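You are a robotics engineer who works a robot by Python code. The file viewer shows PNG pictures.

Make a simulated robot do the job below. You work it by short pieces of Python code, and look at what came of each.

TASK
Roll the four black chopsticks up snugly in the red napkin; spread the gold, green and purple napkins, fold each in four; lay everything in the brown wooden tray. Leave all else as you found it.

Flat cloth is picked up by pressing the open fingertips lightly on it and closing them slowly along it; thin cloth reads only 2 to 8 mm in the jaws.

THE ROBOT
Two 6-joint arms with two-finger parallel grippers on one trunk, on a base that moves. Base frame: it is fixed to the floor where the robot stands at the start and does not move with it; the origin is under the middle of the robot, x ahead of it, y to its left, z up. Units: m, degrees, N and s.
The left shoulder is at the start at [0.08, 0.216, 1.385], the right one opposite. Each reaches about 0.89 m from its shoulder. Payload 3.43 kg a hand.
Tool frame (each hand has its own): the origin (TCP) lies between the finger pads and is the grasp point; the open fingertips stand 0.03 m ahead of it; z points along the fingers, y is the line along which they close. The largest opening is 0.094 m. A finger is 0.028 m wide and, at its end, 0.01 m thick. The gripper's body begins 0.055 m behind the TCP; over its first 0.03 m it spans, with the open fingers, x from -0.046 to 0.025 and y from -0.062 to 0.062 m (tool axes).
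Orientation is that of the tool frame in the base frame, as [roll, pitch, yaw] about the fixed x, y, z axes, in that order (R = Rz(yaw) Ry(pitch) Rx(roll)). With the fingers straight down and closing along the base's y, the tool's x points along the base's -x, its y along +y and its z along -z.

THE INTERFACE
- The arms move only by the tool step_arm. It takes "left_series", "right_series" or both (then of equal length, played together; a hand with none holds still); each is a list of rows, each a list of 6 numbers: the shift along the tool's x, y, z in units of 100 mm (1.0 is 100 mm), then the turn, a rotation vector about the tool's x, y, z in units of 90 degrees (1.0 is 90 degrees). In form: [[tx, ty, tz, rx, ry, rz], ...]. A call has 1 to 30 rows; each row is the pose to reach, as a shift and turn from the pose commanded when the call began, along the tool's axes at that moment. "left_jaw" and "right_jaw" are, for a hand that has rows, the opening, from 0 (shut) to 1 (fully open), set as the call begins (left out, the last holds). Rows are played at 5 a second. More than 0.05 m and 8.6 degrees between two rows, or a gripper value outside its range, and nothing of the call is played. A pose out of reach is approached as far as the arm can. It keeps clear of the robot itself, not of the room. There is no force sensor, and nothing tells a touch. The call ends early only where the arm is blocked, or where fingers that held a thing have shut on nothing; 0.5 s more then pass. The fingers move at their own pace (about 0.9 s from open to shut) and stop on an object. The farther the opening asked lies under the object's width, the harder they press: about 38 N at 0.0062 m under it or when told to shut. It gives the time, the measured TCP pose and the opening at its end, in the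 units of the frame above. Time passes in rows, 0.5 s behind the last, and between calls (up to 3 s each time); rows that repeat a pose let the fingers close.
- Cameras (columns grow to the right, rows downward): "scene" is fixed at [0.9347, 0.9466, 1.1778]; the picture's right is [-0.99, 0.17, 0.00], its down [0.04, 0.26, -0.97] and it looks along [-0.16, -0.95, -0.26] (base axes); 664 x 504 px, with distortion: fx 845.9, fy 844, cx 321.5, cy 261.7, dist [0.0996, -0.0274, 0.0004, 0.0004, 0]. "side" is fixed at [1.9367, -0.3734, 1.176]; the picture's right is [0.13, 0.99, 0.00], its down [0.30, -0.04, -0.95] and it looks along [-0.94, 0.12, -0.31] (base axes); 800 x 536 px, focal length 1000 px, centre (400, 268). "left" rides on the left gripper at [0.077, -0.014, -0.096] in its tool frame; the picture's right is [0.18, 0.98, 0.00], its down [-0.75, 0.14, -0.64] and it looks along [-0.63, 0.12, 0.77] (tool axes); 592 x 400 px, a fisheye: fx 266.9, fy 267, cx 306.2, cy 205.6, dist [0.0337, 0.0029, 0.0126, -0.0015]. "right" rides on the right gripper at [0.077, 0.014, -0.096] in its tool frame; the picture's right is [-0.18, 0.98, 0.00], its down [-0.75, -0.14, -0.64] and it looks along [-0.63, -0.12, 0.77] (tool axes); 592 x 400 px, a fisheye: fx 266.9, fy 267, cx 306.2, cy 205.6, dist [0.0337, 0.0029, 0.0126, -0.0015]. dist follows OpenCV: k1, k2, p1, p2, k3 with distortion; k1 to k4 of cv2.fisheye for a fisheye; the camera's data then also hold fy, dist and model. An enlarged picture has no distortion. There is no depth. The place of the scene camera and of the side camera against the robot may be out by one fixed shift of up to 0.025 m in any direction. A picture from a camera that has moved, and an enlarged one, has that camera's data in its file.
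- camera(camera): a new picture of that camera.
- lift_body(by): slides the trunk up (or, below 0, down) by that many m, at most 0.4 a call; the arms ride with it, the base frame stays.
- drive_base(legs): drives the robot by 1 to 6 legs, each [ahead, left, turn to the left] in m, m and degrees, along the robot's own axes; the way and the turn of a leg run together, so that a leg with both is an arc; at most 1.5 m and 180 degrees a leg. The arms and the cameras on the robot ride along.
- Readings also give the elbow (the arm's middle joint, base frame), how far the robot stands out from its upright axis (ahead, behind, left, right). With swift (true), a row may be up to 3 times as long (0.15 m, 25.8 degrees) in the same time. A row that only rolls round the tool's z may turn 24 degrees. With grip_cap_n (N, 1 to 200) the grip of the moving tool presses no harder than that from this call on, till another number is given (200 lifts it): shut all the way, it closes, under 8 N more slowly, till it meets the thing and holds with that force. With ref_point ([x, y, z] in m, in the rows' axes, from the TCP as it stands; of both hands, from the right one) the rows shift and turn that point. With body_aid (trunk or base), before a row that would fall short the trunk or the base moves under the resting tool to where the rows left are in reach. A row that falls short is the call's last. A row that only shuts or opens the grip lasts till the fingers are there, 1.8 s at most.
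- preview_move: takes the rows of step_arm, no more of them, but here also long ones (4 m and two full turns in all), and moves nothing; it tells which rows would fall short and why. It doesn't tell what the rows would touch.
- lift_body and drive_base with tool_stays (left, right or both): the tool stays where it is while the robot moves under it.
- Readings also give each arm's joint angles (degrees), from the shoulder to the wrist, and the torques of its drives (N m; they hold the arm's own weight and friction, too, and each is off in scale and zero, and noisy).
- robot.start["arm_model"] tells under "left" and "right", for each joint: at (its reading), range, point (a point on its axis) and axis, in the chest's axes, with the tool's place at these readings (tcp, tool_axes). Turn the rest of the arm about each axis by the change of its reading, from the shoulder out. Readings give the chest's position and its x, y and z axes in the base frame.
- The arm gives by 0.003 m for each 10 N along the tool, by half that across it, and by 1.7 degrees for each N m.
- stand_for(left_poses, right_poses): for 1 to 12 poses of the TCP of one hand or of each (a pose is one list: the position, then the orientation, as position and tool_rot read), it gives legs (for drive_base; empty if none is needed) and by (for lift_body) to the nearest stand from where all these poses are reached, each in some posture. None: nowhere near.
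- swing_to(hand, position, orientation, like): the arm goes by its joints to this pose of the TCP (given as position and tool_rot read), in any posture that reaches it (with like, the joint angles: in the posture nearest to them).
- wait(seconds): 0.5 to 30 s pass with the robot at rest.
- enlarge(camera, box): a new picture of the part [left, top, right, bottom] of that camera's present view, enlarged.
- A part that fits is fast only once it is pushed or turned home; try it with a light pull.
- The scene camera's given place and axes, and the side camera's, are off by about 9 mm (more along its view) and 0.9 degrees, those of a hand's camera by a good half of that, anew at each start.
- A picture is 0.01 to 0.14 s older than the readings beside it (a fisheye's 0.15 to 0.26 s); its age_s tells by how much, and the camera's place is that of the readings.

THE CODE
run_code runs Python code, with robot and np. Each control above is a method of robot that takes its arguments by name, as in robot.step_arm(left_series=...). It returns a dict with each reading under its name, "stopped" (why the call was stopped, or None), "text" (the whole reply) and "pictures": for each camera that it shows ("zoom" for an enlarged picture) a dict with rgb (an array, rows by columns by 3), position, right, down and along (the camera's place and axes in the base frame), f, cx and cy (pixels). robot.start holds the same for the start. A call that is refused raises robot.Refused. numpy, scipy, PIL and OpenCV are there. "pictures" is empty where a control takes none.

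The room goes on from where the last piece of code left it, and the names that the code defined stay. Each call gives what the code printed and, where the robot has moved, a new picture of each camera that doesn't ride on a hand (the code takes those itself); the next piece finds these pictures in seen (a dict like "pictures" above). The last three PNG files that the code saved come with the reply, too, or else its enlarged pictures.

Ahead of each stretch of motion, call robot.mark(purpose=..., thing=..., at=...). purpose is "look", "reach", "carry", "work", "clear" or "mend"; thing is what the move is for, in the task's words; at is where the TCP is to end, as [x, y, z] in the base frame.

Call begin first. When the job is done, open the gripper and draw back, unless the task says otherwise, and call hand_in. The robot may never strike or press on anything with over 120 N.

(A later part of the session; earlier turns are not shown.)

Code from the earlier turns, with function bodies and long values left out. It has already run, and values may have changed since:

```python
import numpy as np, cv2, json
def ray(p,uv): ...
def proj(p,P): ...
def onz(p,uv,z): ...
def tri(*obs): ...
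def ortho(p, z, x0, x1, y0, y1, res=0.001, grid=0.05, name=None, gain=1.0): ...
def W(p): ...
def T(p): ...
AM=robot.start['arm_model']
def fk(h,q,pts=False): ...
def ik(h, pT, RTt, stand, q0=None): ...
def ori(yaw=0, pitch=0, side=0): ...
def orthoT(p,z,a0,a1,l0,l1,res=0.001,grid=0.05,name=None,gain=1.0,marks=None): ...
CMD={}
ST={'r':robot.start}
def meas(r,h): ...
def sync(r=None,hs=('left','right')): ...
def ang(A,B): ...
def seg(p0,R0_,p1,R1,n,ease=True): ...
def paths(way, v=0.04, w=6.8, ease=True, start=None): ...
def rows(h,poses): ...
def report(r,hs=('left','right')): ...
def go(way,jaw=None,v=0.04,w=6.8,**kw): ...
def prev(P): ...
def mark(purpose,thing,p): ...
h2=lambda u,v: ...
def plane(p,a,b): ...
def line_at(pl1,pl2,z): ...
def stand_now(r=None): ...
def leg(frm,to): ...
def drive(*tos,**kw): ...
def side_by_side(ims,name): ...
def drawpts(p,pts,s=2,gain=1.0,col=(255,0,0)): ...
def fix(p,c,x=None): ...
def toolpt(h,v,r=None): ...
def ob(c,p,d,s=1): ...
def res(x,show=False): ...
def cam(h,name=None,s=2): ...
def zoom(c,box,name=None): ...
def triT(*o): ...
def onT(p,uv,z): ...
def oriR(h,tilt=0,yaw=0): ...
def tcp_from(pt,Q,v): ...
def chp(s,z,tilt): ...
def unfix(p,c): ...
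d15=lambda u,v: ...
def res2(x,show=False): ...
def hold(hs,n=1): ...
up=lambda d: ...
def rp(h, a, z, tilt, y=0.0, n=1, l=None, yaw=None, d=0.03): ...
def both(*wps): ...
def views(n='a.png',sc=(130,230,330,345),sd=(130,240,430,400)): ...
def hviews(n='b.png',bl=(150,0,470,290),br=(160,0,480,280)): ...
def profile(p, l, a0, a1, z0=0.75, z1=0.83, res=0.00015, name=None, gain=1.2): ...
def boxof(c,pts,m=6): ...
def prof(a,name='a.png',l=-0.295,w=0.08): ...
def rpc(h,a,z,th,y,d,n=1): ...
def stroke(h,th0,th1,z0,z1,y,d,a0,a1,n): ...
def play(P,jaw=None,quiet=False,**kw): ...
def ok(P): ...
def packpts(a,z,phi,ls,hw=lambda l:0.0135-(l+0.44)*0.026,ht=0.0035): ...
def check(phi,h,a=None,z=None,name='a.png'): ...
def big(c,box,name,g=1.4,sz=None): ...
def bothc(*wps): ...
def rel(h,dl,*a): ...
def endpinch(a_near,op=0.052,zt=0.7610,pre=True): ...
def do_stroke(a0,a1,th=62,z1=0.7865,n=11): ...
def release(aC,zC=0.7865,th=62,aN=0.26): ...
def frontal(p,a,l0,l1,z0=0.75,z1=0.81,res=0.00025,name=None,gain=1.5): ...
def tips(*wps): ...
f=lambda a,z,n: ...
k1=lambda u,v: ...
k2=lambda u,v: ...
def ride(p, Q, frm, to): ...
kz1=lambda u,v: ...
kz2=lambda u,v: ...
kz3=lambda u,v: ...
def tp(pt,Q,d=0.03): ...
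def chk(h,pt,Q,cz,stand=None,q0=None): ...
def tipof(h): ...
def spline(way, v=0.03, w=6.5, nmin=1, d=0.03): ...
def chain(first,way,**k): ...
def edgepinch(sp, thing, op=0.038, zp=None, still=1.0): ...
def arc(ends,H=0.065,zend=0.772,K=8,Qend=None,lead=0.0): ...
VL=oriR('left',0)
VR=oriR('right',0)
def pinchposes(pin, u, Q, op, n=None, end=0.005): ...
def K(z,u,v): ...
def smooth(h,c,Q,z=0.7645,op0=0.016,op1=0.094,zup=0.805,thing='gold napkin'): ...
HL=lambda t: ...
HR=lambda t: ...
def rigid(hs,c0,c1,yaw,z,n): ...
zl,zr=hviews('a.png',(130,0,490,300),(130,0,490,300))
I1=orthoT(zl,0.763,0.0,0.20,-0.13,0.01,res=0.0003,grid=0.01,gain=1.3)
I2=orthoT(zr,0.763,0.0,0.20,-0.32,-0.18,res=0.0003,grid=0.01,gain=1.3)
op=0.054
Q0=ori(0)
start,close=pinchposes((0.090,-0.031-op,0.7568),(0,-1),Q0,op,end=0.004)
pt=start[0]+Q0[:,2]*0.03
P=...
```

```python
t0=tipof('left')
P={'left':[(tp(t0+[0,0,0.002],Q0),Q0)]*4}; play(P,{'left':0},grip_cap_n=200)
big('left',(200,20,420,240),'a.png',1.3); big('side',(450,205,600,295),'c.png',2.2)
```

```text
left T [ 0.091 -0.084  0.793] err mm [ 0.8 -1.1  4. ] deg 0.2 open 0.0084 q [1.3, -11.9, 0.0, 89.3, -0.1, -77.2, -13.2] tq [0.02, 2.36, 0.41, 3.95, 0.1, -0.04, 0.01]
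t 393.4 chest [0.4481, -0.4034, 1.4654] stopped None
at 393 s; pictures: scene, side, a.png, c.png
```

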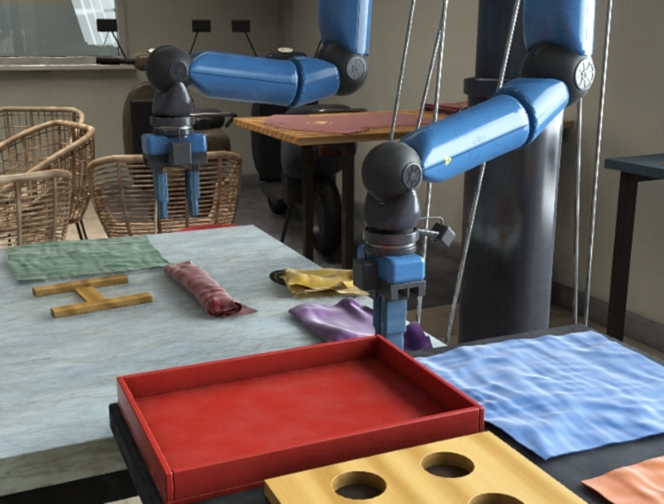

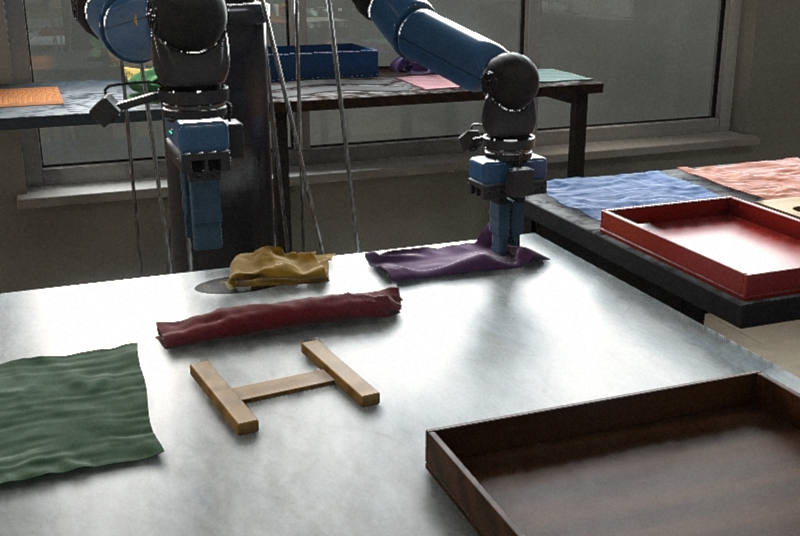

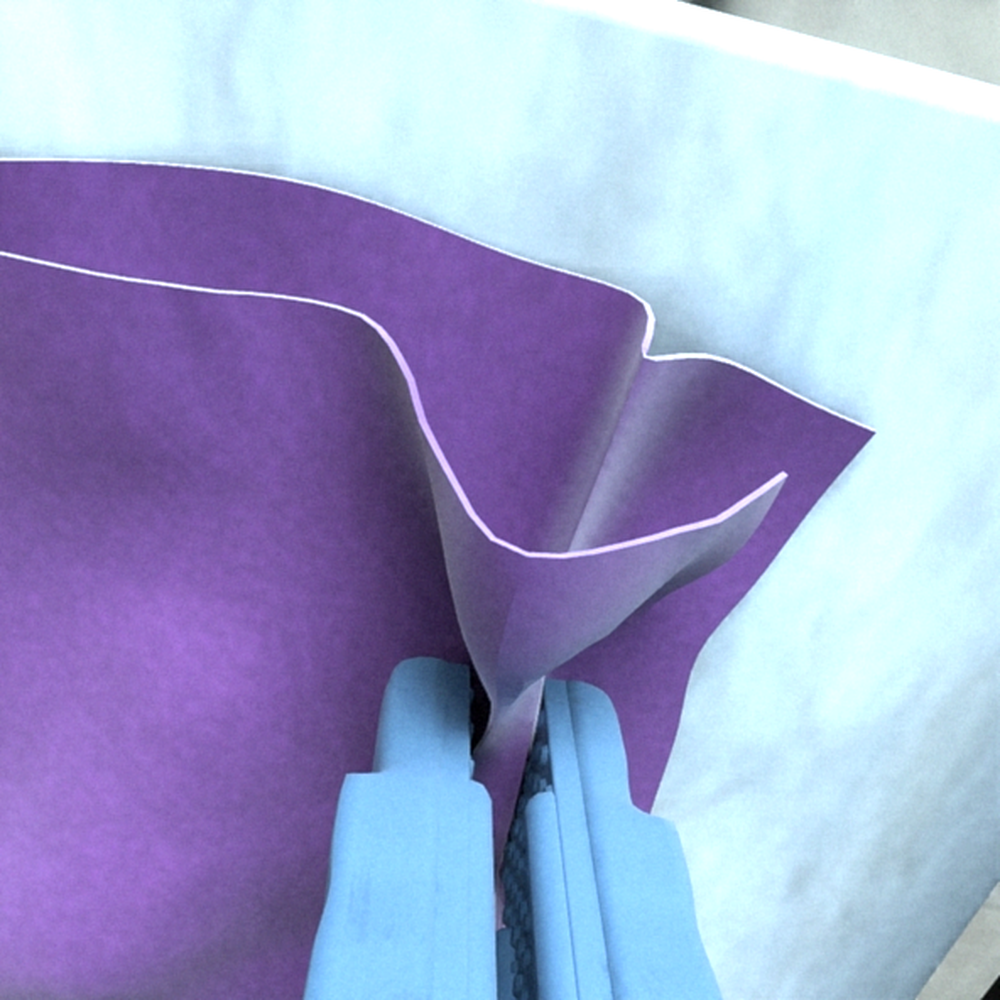

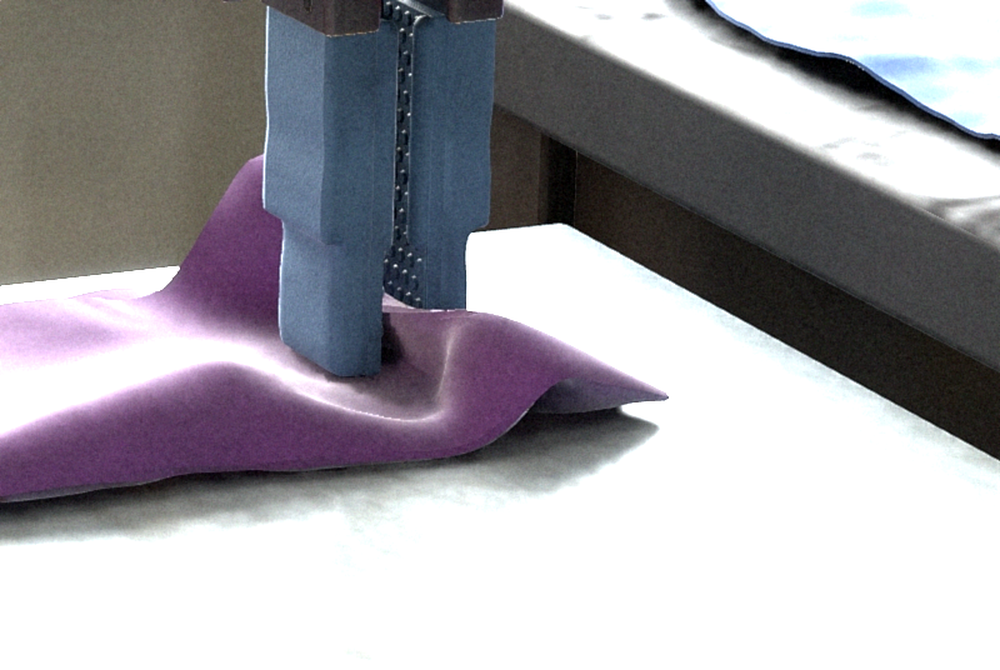

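```python
mark('mend','purple napkin',(0.10,-0.15,0.79))
t0=tipof('left'); z=0.7595
P=paths({'left':[(tp((0.090,-0.084,z),Q0),Q0,1),(tp((0.090,-0.056,z),Q0),Q0,3),(tp((0.090,-0.056,z),Q0),Q0,1)]}); play(P,{'left':0.06},grip_cap_n=18)
P=spline({'left':[((0.090,-0.058,0.79),Q0),((0.092,-0.12,0.80),Q0),((0.092,-0.145,0.785),Q0)]},v=0.02); ok(P); play(P,{'left':0.09})
zl=zoom('left',(110,0,500,300)); orthoT(zl,0.763,-0.02,0.20,-0.31,0.01,res=0.0003,grid=0.02,name='a.png',gain=1.3); big('side',(350,205,600,305),'c.png',2.2)
```

```text
left T [ 0.089 -0.058  0.792] err mm [-0.5 -1.6  2.4] deg 0.3 open 0.0596 q [6.9, -10.8, 0.0, 88.2, -0.1, -77.3, -18.7] tq [0.64, 4.89, 0.33, 5.01, -0.19, 0.03, 0.03]
t 394.6 chest [0.4483, -0.4034, 1.4654] stopped None
left T [ 0.091 -0.147  0.816] err mm [-0.7 -1.6  0.6] deg 0.5 open 0.0896 q [-12.4, -13.9, 0.0, 95.3, -0.2, -81.4, 0.7] tq [1.04, 4.51, 0.46, 6.88, 0.06, 0.01, -0.02]
t 396.6 chest [0.4485, -0.4031, 1.4654] stopped None
at 397 s; pictures: scene, side, a.png, c.png
```

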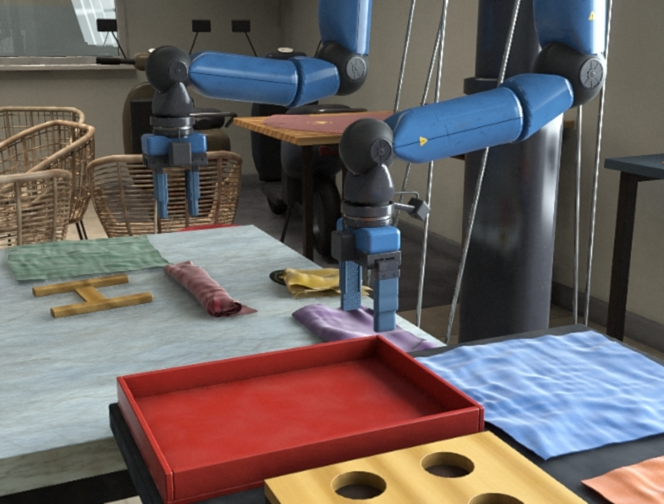

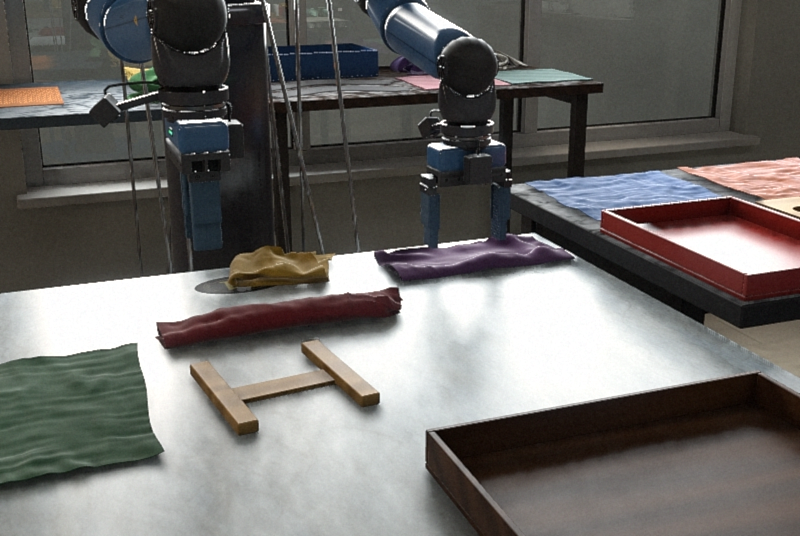

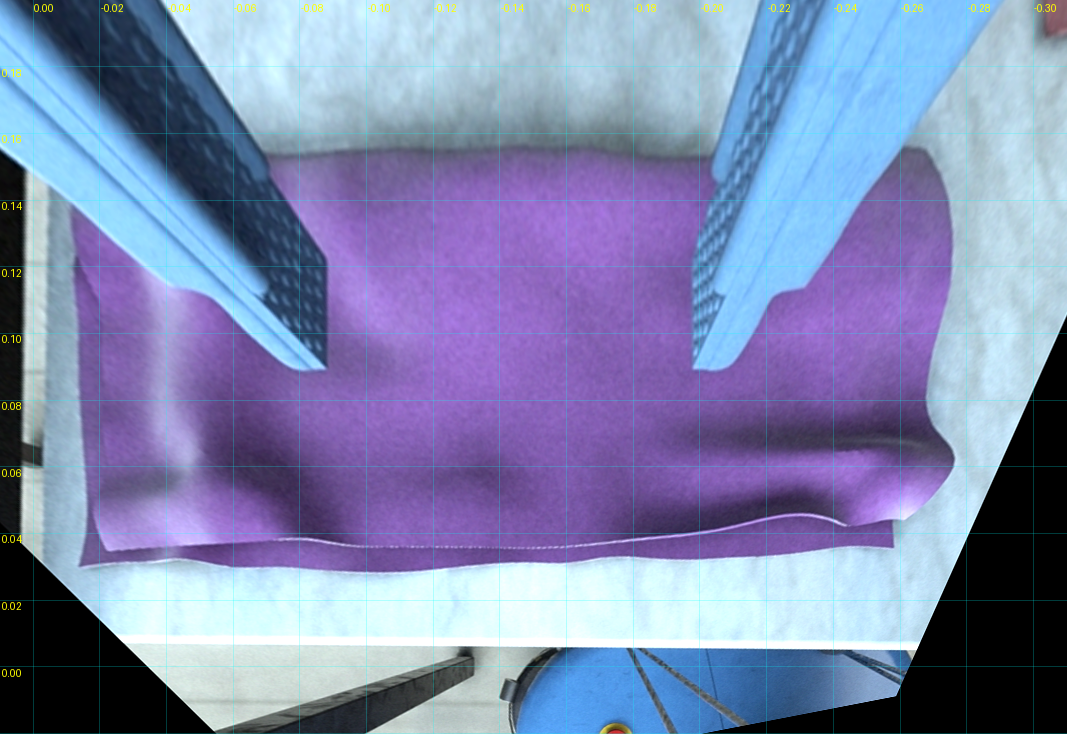

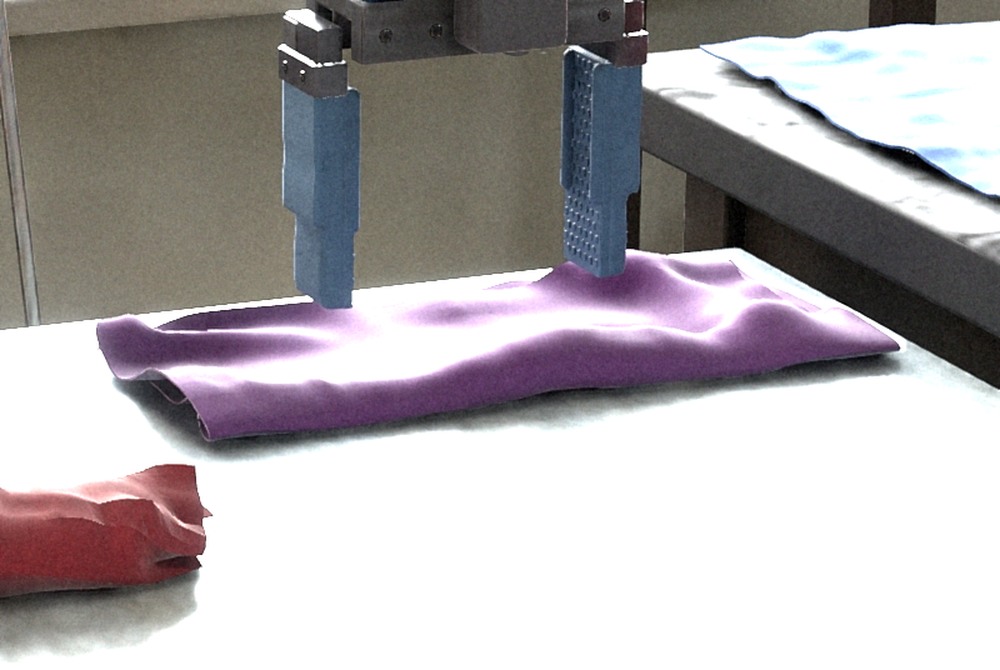

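```python
import inspect
report(ST['r'])
```

```text
left T [ 0.091 -0.147  0.816] err mm [-0.7 -1.6  0.6] deg 0.5 open 0.0896 q [-12.4, -13.9, 0.0, 95.3, -0.2, -81.4, 0.7] tq [1.04, 4.51, 0.46, 6.88, 0.06, 0.01, -0.02]
right T [ 0.251 -0.526  0.9  ] err mm [-1.7  0.3  0.2] deg 0.2 open 0.0396 q [4.9, -4.3, 0.0, 101.6, 0.1, -97.5, -82.6] tq [0.17, 7.2, 0.02, 7.12, -0.13, 0.03, 0.04]
t 396.6 chest [0.4485, -0.4031, 1.4654] stopped None
at 397 s; pictures: none, as the robot has not moved
```

```python
cam('scene','s.png',s=2); cam('side','d.png',s=2); cam('left','l.png',s=2)
```

```text
at 397 s; pictures: s.png, d.png, l.png
```

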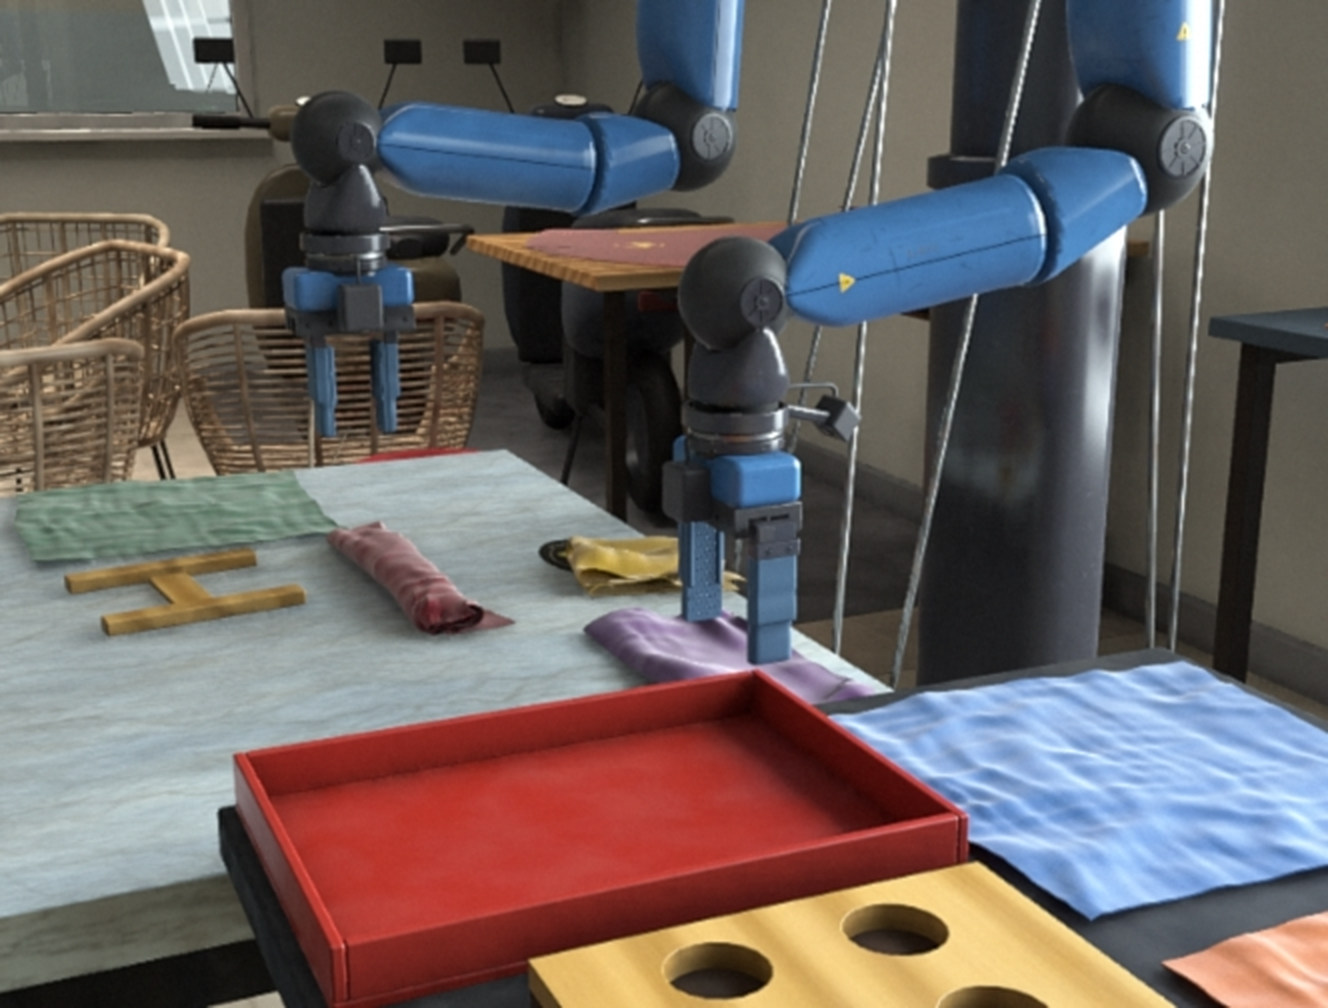

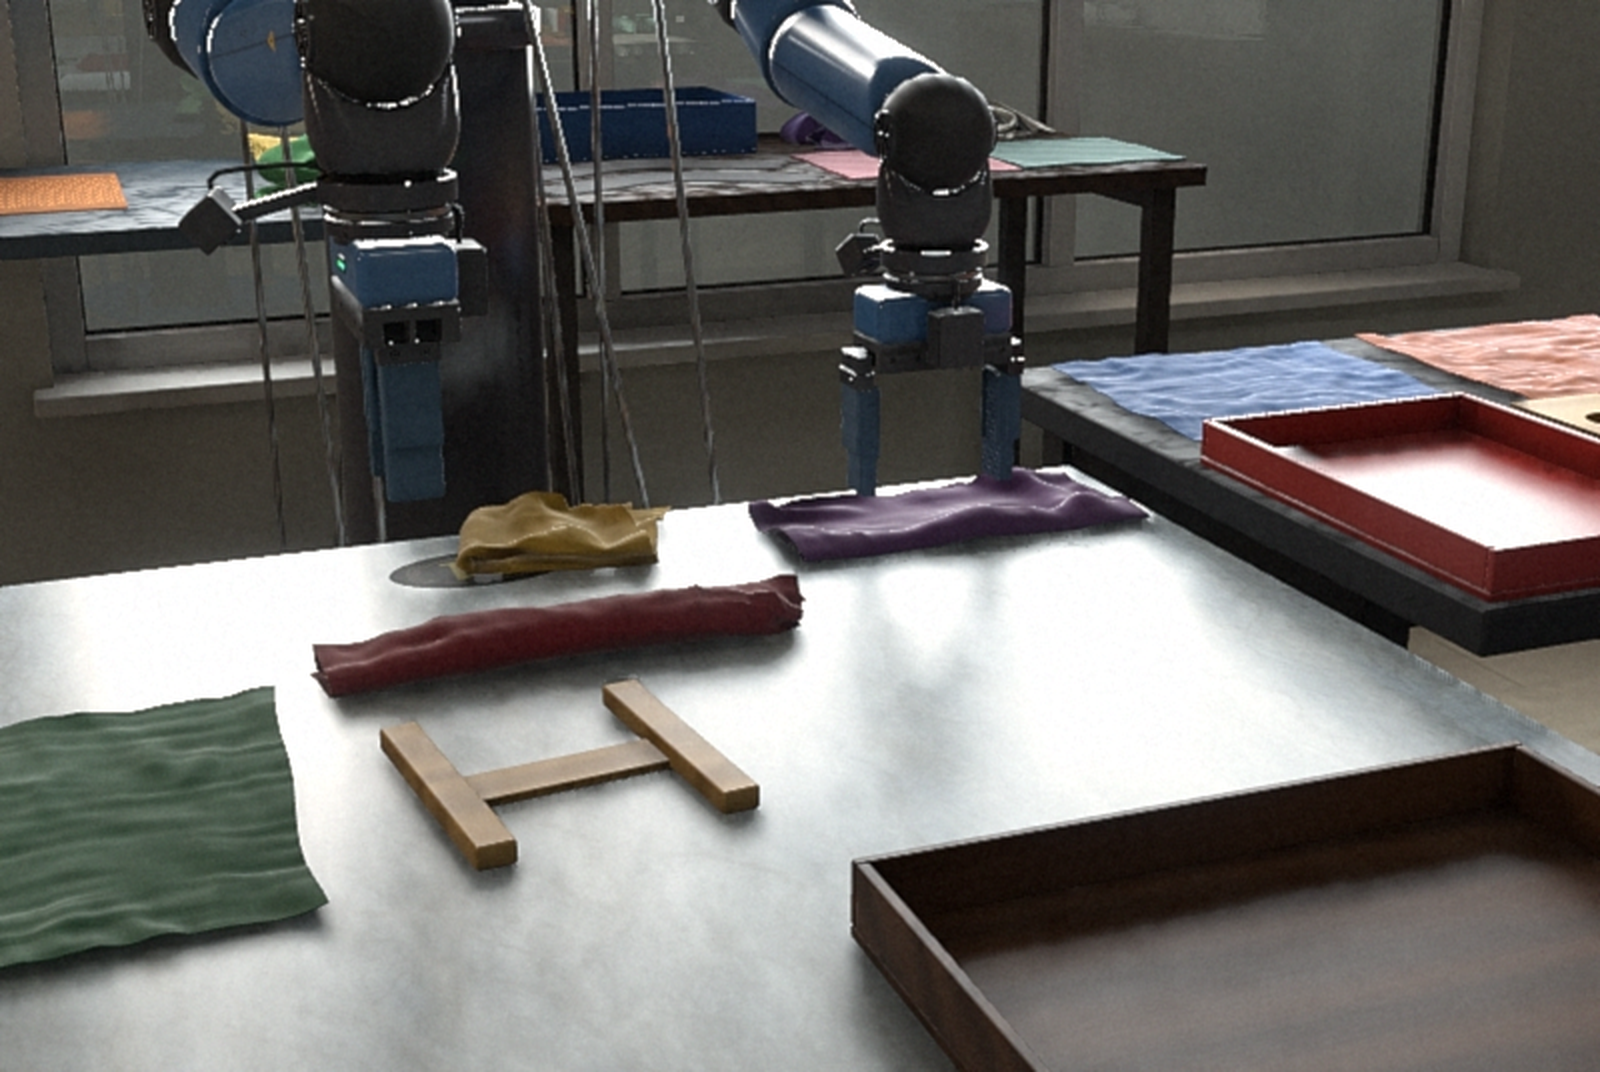

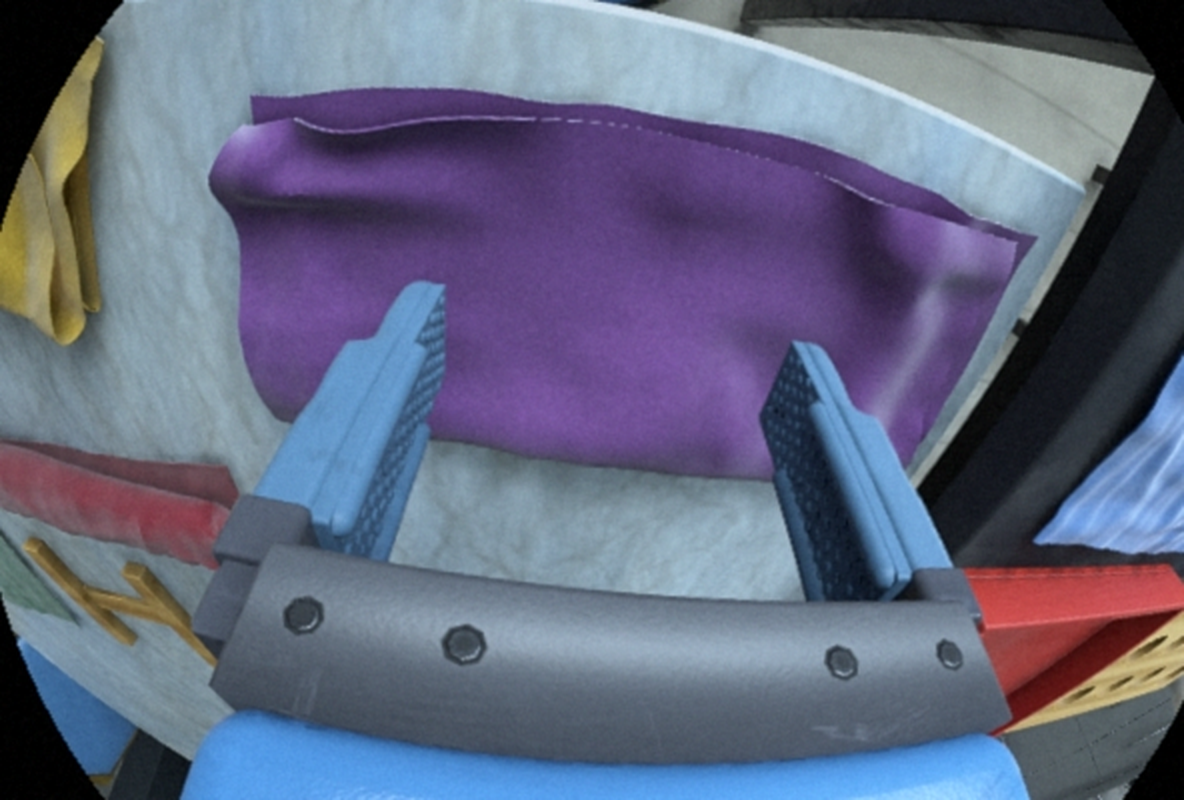

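```python
print(VL.round(2),VR.round(2))
p=cam('left'); orthoT(p,0.764,-0.05,0.3,-0.36,0.06,res=0.0005,grid=0.05,name='o.png',gain=1.2)
```

```text
[[-0.  1.  0.]
 [ 1.  0.  0.]
 [ 0.  0. -1.]] [[-0. -1.  0.]
 [-1.  0.  0.]
 [ 0.  0. -1.]]
at 397 s; pictures: o.png
```

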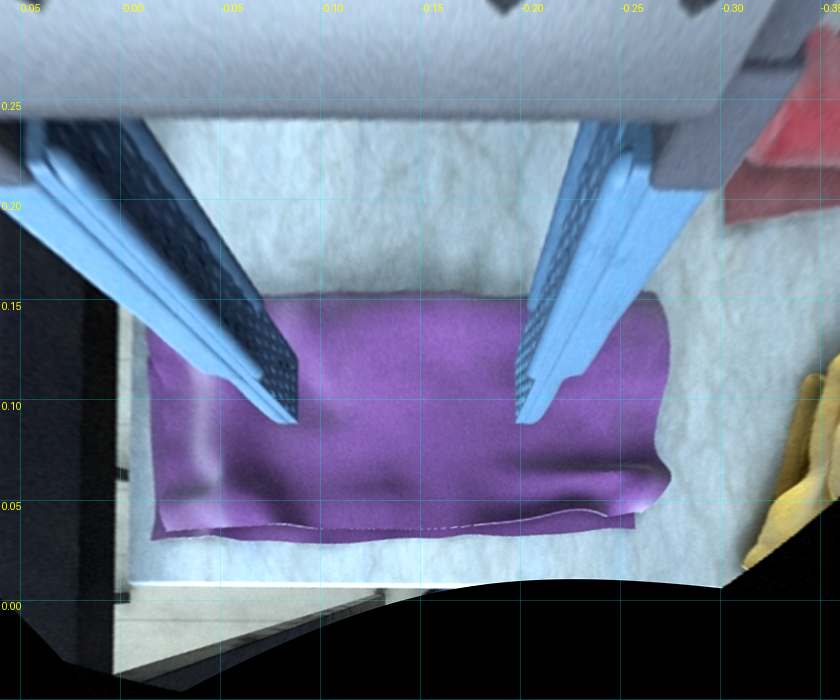

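```python
c0=(0.092,-0.145); c1=(0.094,-0.152)
P=rigid(('left',),c0,c1,-90,0.7585,18)
first=paths({'left':[(P['left'][0][0],P['left'][0][1],4)]})
P={'left':first['left']+[P['left'][0]]+P['left'][1:]}
ok(P)
mark('work','purple napkin',P['left'][-1][0])
r=play(P)
p=cam('left'); orthoT(p,0.764,-0.08,0.3,-0.36,0.06,res=0.0005,grid=0.05,name='o.png',gain=1.2)
views('a.png',(250,240,450,370),(330,220,600,330))
```

```text
left T [ 0.094 -0.153  0.792] err mm [ 0.3 -1.3  3.1] deg 0.6 open 0.0896 q [-13.7, -12.3, 0.0, 89.4, 0.1, -77.0, -87.8] tq [-0.02, 3.85, 0.21, 4.9, -0.11, 0.11, -0.02]
t 401.5 chest [0.4481, -0.4035, 1.4654] stopped None
at 402 s; pictures: scene, side, o.png, a.png
```

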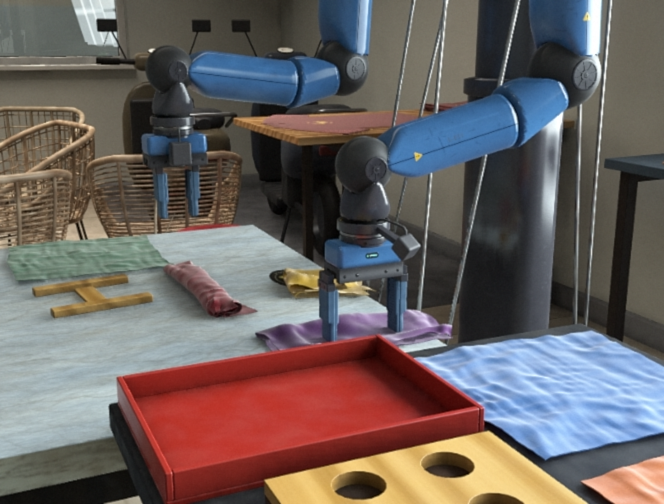

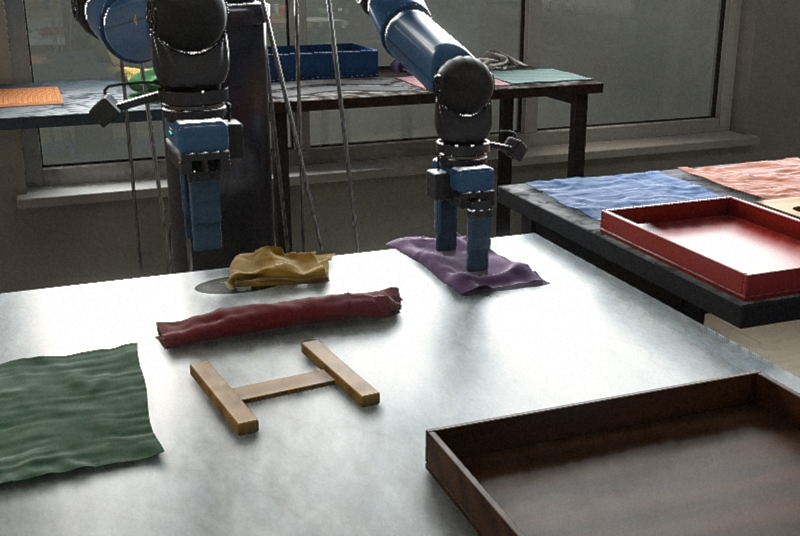

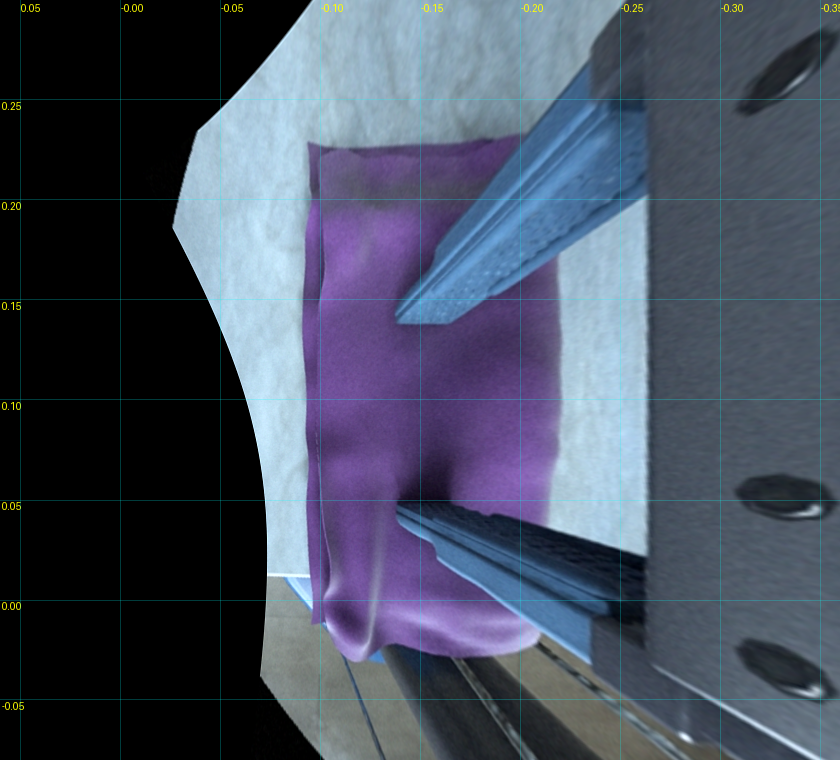

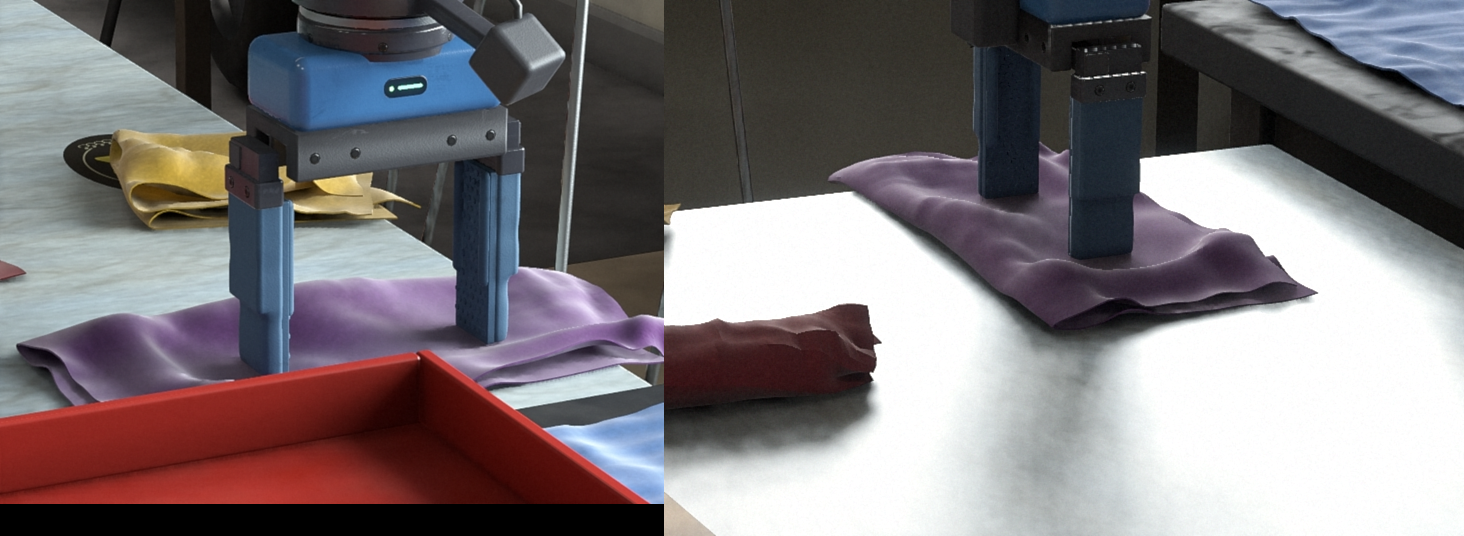

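```python
p=cam('right','r.png',s=2); orthoT(p,0.762,0.0,0.56,-0.92,-0.5,res=0.0007,grid=0.05,name='o.png',gain=1.2)
z=big('side',(0,320,200,520),'b.png')
for stand in [(-0.36,-0.70,0),(-0.34,-0.70,0)]:
  for cz in (1.24,1.28,1.32):
    print(stand,cz)
    for h,l,Q in (('left',-0.63,VL),('right',-0.83,VR)):
        print('  ',h,[chk(h,(a,l,0.76),Q,cz,stand+(cz,))[:2] for a in (0.28,0.05)])
```

```text
(-0.36, -0.7, 0) 1.24
   left [(array([-15.,  40.,  59.,  -0., -99., -75.]), 0.0), (array([ -24.,    3.,  114.,   -0., -115.,  -66.]), 7.9)]
   right [(array([  -9.,   37.,   64.,    0., -101.,  -81.]), 0.0), (array([ -15.,   -0.,  118.,    0., -115.,  -75.]), 9.2)]
(-0.36, -0.7, 0) 1.28
   left [(array([-15.,  40.,  51.,  -0., -91., -75.]), 0.0), (array([ -24.,    2.,  108.,   -0., -110.,  -66.]), 0.0)]
   right [(array([ -9.,  37.,  56.,   0., -93., -81.]), 0.0), (array([ -15.,   -1.,  112.,    0., -111.,  -75.]), 0.0)]
(-0.36, -0.7, 0) 1.32
   left [(array([-15.,  42.,  40.,  -0., -82., -75.]), 0.0), (array([ -24.,    1.,  102.,   -0., -103.,  -66.]), 0.0)]
   right [(array([ -9.,  38.,  47.,   0., -85., -81.]), 0.0), (array([ -15.,   -2.,  106.,    0., -104.,  -75.]), 0.0)]
(-0.34, -0.7, 0) 1.24
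   left [(array([ -15.,   36.,   66.,   -0., -102.,  -75.]), 0.0), (array([ -25.,   -0.,  117.,   -0., -115.,  -65.]), 9.1)]
   right [(array([  -9.,   33.,   70.,    0., -103.,  -81.]), 0.0), (array([ -15.,   -4.,  121.,    0., -115.,  -75.]), 9.9)]
(-0.34, -0.7, 0) 1.28
   left [(array([-15.,  35.,  59.,  -0., -95., -75.]), 0.0), (array([ -25.,   -1.,  111.,   -0., -111.,  -65.]), 0.0)]
   right [(array([ -9.,  33.,  64.,   0., -97., -81.]), 0.0), (array([ -15.,   -4.,  115.,    0., -111.,  -75.]), 0.0)]
(-0.34, -0.7, 0) 1.32
   left [(array([-15.,  36.,  50.,  -0., -87., -75.]), 0.0), (array([ -25.,   -2.,  105.,   -0., -104.,  -65.]), 0.0)]
   right [(array([ -9.,  33.,  56.,   0., -89., -81.]), 0.0), (array([ -15.,   -5.,  109.,    0., -104.,  -75.]), 0.0)]
at 402 s; pictures: r.png, o.png, b.png
```

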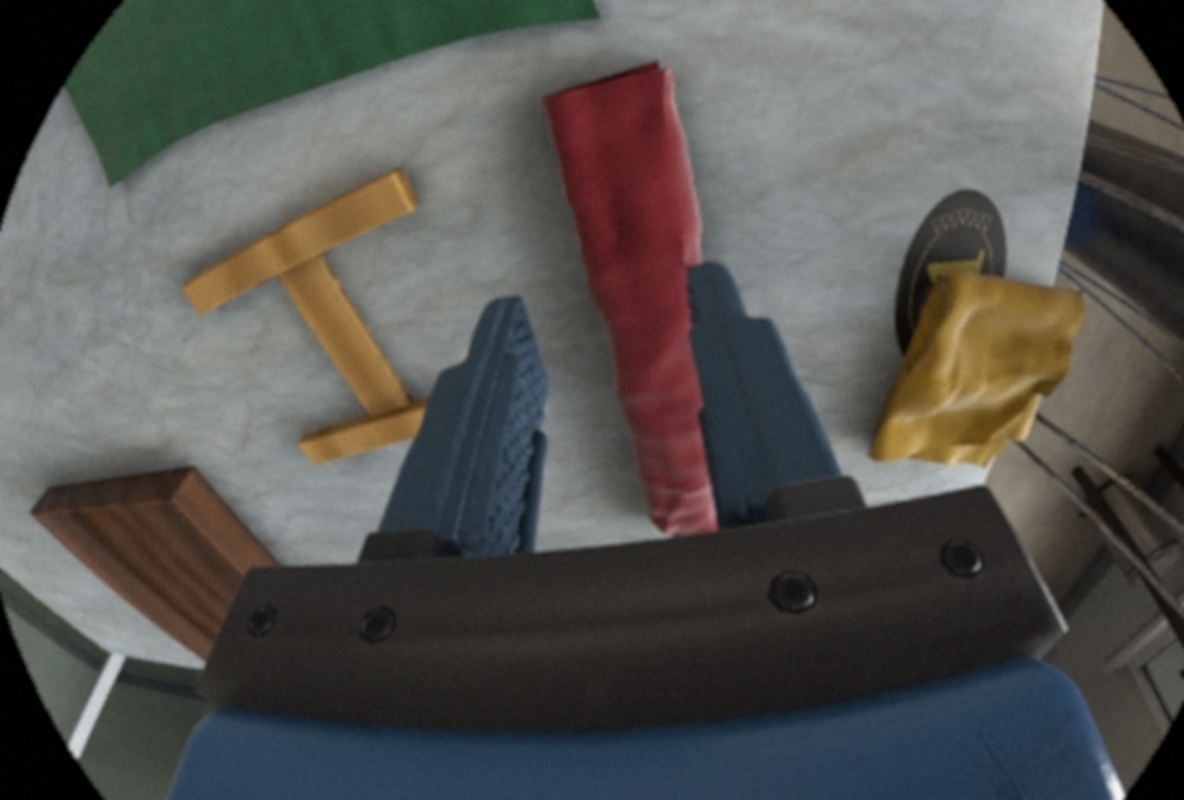

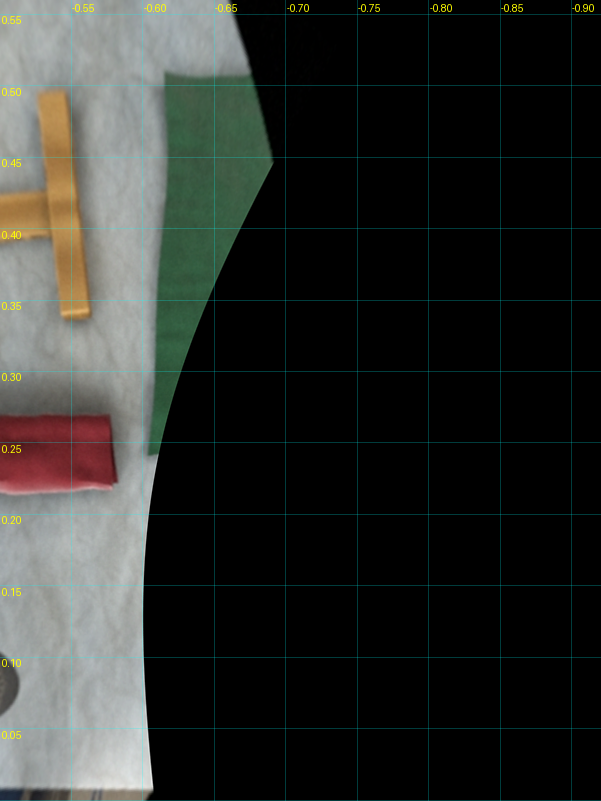

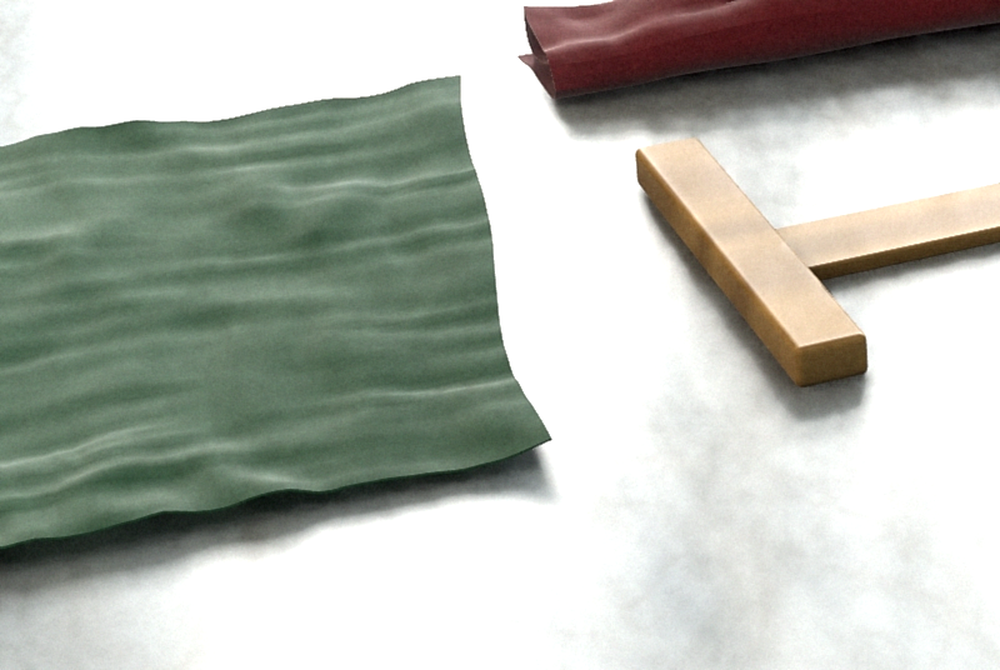

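```python
print([ (i,AM['left']['range'][i]) for i in range(7)])
for sa in (-0.36,-0.40,-0.44):
  for cz in (1.22,1.26,1.30):
    s=(sa,-0.42,0,cz); print(s)
    for h,l in (('left',-0.155),):
        for a,z,t in ((0.0,0.758,60),(0.0,0.758,50),(0.06,0.83,30),(0.20,0.77,0),(0.20,0.77,-15)):
            print('     ',h,a,t,chk(h,(a,l,z),oriR(h,t),cz,s,np.array([0,0,100,0,-40,-90.])))
```

```text
[(0, [-107.0, 107.0]), (1, [-66.0, 124.0]), (2, [0.0, 0.0]), (3, [2.0, 147.0]), (4, [-164.0, 164.0]), (5, [-115.0, 115.0]), (6, [-172.0, 172.0])]
(-0.36, -0.42, 0, 1.22)
      left 0.0 60 (array([  33.,  -44.,  130.,   46.,  -41., -146.]), 0.0, array([-0.47, -0.33,  0.93]))
      left 0.0 50 (array([  26.,  -41.,  135.,   26.,  -51., -125.]), 0.0, array([-0.47, -0.3 ,  0.92]))
      left 0.06 30 (array([  13.,  -12.,  142.,    6., -100., -100.]), 0.0, array([-0.32, -0.21,  0.86]))
      left 0.2 0 (array([   6.,   24.,   91.,   -0., -115.,  -96.]), 0.7, array([-0.1 , -0.19,  0.9 ]))
      left 0.2 -15 (array([   5.,   33.,   72.,   -2., -115.,  -96.]), 30.9, array([-0.05, -0.18,  0.94]))
(-0.36, -0.42, 0, 1.26)
      left 0.0 60 (array([  33.,  -42.,  122.,   52.,  -37., -154.]), 0.0, array([-0.46, -0.32,  0.97]))
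      left 0.0 50 (array([  26.,  -40.,  128.,   29.,  -45., -129.]), 0.0, array([-0.46, -0.29,  0.96]))
      left 0.06 30 (array([  13.,  -16.,  137.,    6.,  -92., -101.]), 0.0, array([-0.34, -0.22,  0.9 ]))
      left 0.2 0 (array([   6.,   22.,   87.,   -0., -109.,  -96.]), 0.0, array([-0.11, -0.19,  0.94]))
      left 0.2 -15 (array([   5.,   32.,   68.,   -2., -115.,  -96.]), 3.4, array([-0.06, -0.18,  0.97]))
(-0.36, -0.42, 0, 1.3)
      left 0.0 60 (array([  33.,  -40.,  114.,   59.,  -33., -162.]), 0.0, array([-0.45, -0.31,  1.  ]))
      left 0.0 50 (array([  26.,  -38.,  120.,   32.,  -39., -134.]), 0.0, array([-0.46, -0.29,  0.99]))
      left 0.06 30 (array([  13.,  -18.,  131.,    6.,  -83., -102.]), 0.0, array([-0.36, -0.22,  0.94]))
      left 0.2 0 (array([   6.,   21.,   81.,   -0., -102.,  -96.]), 0.0, array([-0.12, -0.19,  0.98]))
      left 0.2 -15 (array([   5.,   32.,   62.,   -1., -109.,  -95.]), 0.0, array([-0.06, -0.18,  1.01]))
(-0.4, -0.42, 0, 1.22)
      left 0.0 60 (array([  23.,  -37.,  128.,   34.,  -37., -130.]), 0.0, array([-0.5 , -0.28,  0.91]))
      left 0.0 50 (array([  19.,  -34.,  132.,   19.,  -52., -115.]), 0.0, array([-0.48, -0.26,  0.9 ]))
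      left 0.06 30 (array([  11.,   -6.,  136.,    5., -101.,  -98.]), 0.0, array([-0.32, -0.2 ,  0.86]))
      left 0.2 0 (array([   5.,   30.,   81.,   -0., -111.,  -95.]), 0.0, array([-0.11, -0.18,  0.92]))
      left 0.2 -15 (array([   5.,   41.,   59.,   -1., -115.,  -95.]), 5.8, array([-0.05, -0.18,  0.97]))
(-0.4, -0.42, 0, 1.26)
      left 0.0 60 (array([  23.,  -36.,  120.,   39.,  -32., -137.]), 0.0, array([-0.49, -0.28,  0.95]))
      left 0.0 50 (array([  19.,  -34.,  125.,   21.,  -45., -118.]), 0.0, array([-0.48, -0.26,  0.94]))
      left 0.06 30 (array([ 11.,  -9., 131.,   5., -92., -99.]), 0.0, array([-0.34, -0.21,  0.9 ]))
      left 0.2 0 (array([   5.,   29.,   76.,   -0., -105.,  -95.]), 0.0, array([-0.12, -0.18,  0.96]))
      left 0.2 -15 (array([   5.,   41.,   54.,   -1., -109.,  -95.]), 0.0, array([-0.06, -0.18,  1.01]))
(-0.4, -0.42, 0, 1.3)
      left 0.0 60 (array([  23.,  -35.,  112.,   47.,  -27., -146.]), 0.0, array([-0.48, -0.27,  0.98]))
      left 0.0 50 (array([  19.,  -33.,  117.,   24.,  -39., -122.]), 0.0, array([-0.48, -0.26,  0.97]))
      left 0.06 30 (array([  11.,  -12.,  126.,    5.,  -85., -100.]), 0.0, array([-0.36, -0.21,  0.94]))
      left 0.2 0 (array([  5.,  28.,  70.,  -0., -98., -95.]), 0.0, array([-0.12, -0.19,  1.  ]))
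      left 0.2 -15 (array([   5.,   42.,   45.,   -1., -101.,  -95.]), 0.0, array([-0.05, -0.18,  1.05]))
(-0.44, -0.42, 0, 1.22)
      left 0.0 60 (array([  18.,  -31.,  125.,   25.,  -38., -119.]), 0.0, array([-0.51, -0.25,  0.89]))
      left 0.0 50 (array([  15.,  -27.,  129.,   15.,  -54., -109.]), 0.0, array([-0.49, -0.24,  0.88]))
      left 0.06 30 (array([   9.,    0.,  130.,    5., -100.,  -97.]), 0.0, array([-0.32, -0.2 ,  0.86]))
      left 0.2 0 (array([   5.,   37.,   69.,   -0., -106.,  -95.]), 0.0, array([-0.11, -0.18,  0.95]))
      left 0.2 -15 (array([   5.,   51.,   42.,   -1., -108.,  -95.]), 0.0, array([-0.06, -0.18,  1.02]))
(-0.44, -0.42, 0, 1.26)
      left 0.0 60 (array([  18.,  -30.,  117.,   30.,  -32., -125.]), 0.0, array([-0.5 , -0.25,  0.93]))
      left 0.0 50 (array([  15.,  -27.,  122.,   16.,  -47., -111.]), 0.0, array([-0.49, -0.24,  0.92]))
      left 0.06 30 (array([  9.,  -3., 125.,   5., -92., -98.]), 0.0, array([-0.34, -0.2 ,  0.9 ]))
      left 0.2 0 (array([   5.,   36.,   63.,   -0., -100.,  -95.]), 0.0, array([-0.12, -0.18,  0.99]))
      left 0.2 -15 (array([  5.,  53.,  30.,  -1., -98., -95.]), 0.0, array([-0.05, -0.18,  1.07]))
(-0.44, -0.42, 0, 1.3)
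      left 0.0 60 (array([  18.,  -29.,  109.,   36.,  -26., -132.]), 0.0, array([-0.5 , -0.25,  0.96]))
      left 0.0 50 (array([  15.,  -27.,  114.,   18.,  -40., -114.]), 0.0, array([-0.48, -0.24,  0.96]))
      left 0.06 30 (array([  9.,  -5., 120.,   5., -85., -98.]), 0.0, array([-0.36, -0.2 ,  0.94]))
      left 0.2 0 (array([  5.,  36.,  56.,  -0., -92., -95.]), 0.0, array([-0.12, -0.18,  1.03]))
      left 0.2 -15 (array([  5.,  58.,  12.,  -1., -84., -94.]), 6.3, array([-0.03, -0.18,  1.14]))
at 402 s; pictures: none, as the robot has not moved
```

```python
Q=CMD['left'][1]
mark('work','purple napkin',tp((0.086,-0.152,0.7585),Q))
play(paths({'left':[(tp((0.086,-0.152,0.7585),Q),Q,2),(tp((0.086,-0.152,0.7585),Q),Q,1)]}),quiet=True)
mark('clear','purple napkin',tp((0.10,-0.16,0.87),Q))
P=spline({'left':[((0.086,-0.152,0.80),Q),((0.11,-0.17,0.87),Q)]},v=0.03); play(P)
p=cam('left'); orthoT(p,0.764,-0.08,0.3,-0.36,0.06,res=0.0005,grid=0.05,name='o.png',gain=1.2)
mark('reach','green napkin',tp((0.26,-0.83,0.80),VR))
r=drive((-0.36,-0.70,0))
if not r['stopped']:
    r=robot.lift_body(by=1.28-r['chest position'][2],tool_stays='both'); ST['r']=r; sync(r); report(r); print(stand_now())
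```

```text
left T [ 0.11  -0.172  0.901] err mm [-0.  -1.8  1.2] deg 0.5 open 0.0896 q [-17.5, -12.7, 0.0, 109.8, 0.0, -97.0, -84.1] tq [0.45, 5.33, 0.31, 6.9, 0.06, -0.02, -0.01]
t 403.7 chest [0.4488, -0.4031, 1.4654] stopped None
legs [[ -0.198  -0.307 -12.2  ]] stand [-0.364 -0.7    0.1    1.465] stopped None
left T [-0.02  -0.564  0.901] err mm [0. 0. 0.] deg 0.0 open 0.0896 q [-17.5, -10.7, 0.0, 123.2, 0.0, -112.3, -84.2] tq [0.49, 5.37, 0.5, 6.36, -0.04, 0.1, 0.0]
right T [ 0.046 -0.94   0.9  ] err mm [0. 0. 0.] deg 0.0 open 0.0396 q [4.9, -2.3, 0.0, 114.7, 0.1, -112.6, -82.7] tq [0.07, 7.18, -0.03, 6.8, -0.12, 0.09, 0.03]
t 408.8 chest [0.3631, -0.7571, 1.382] stopped None
(np.float64(-0.36453276744906943), np.float64(-0.7007989308324626), 0.09999999999999964, 1.382)
at 409 s; pictures: scene, side, o.png
```

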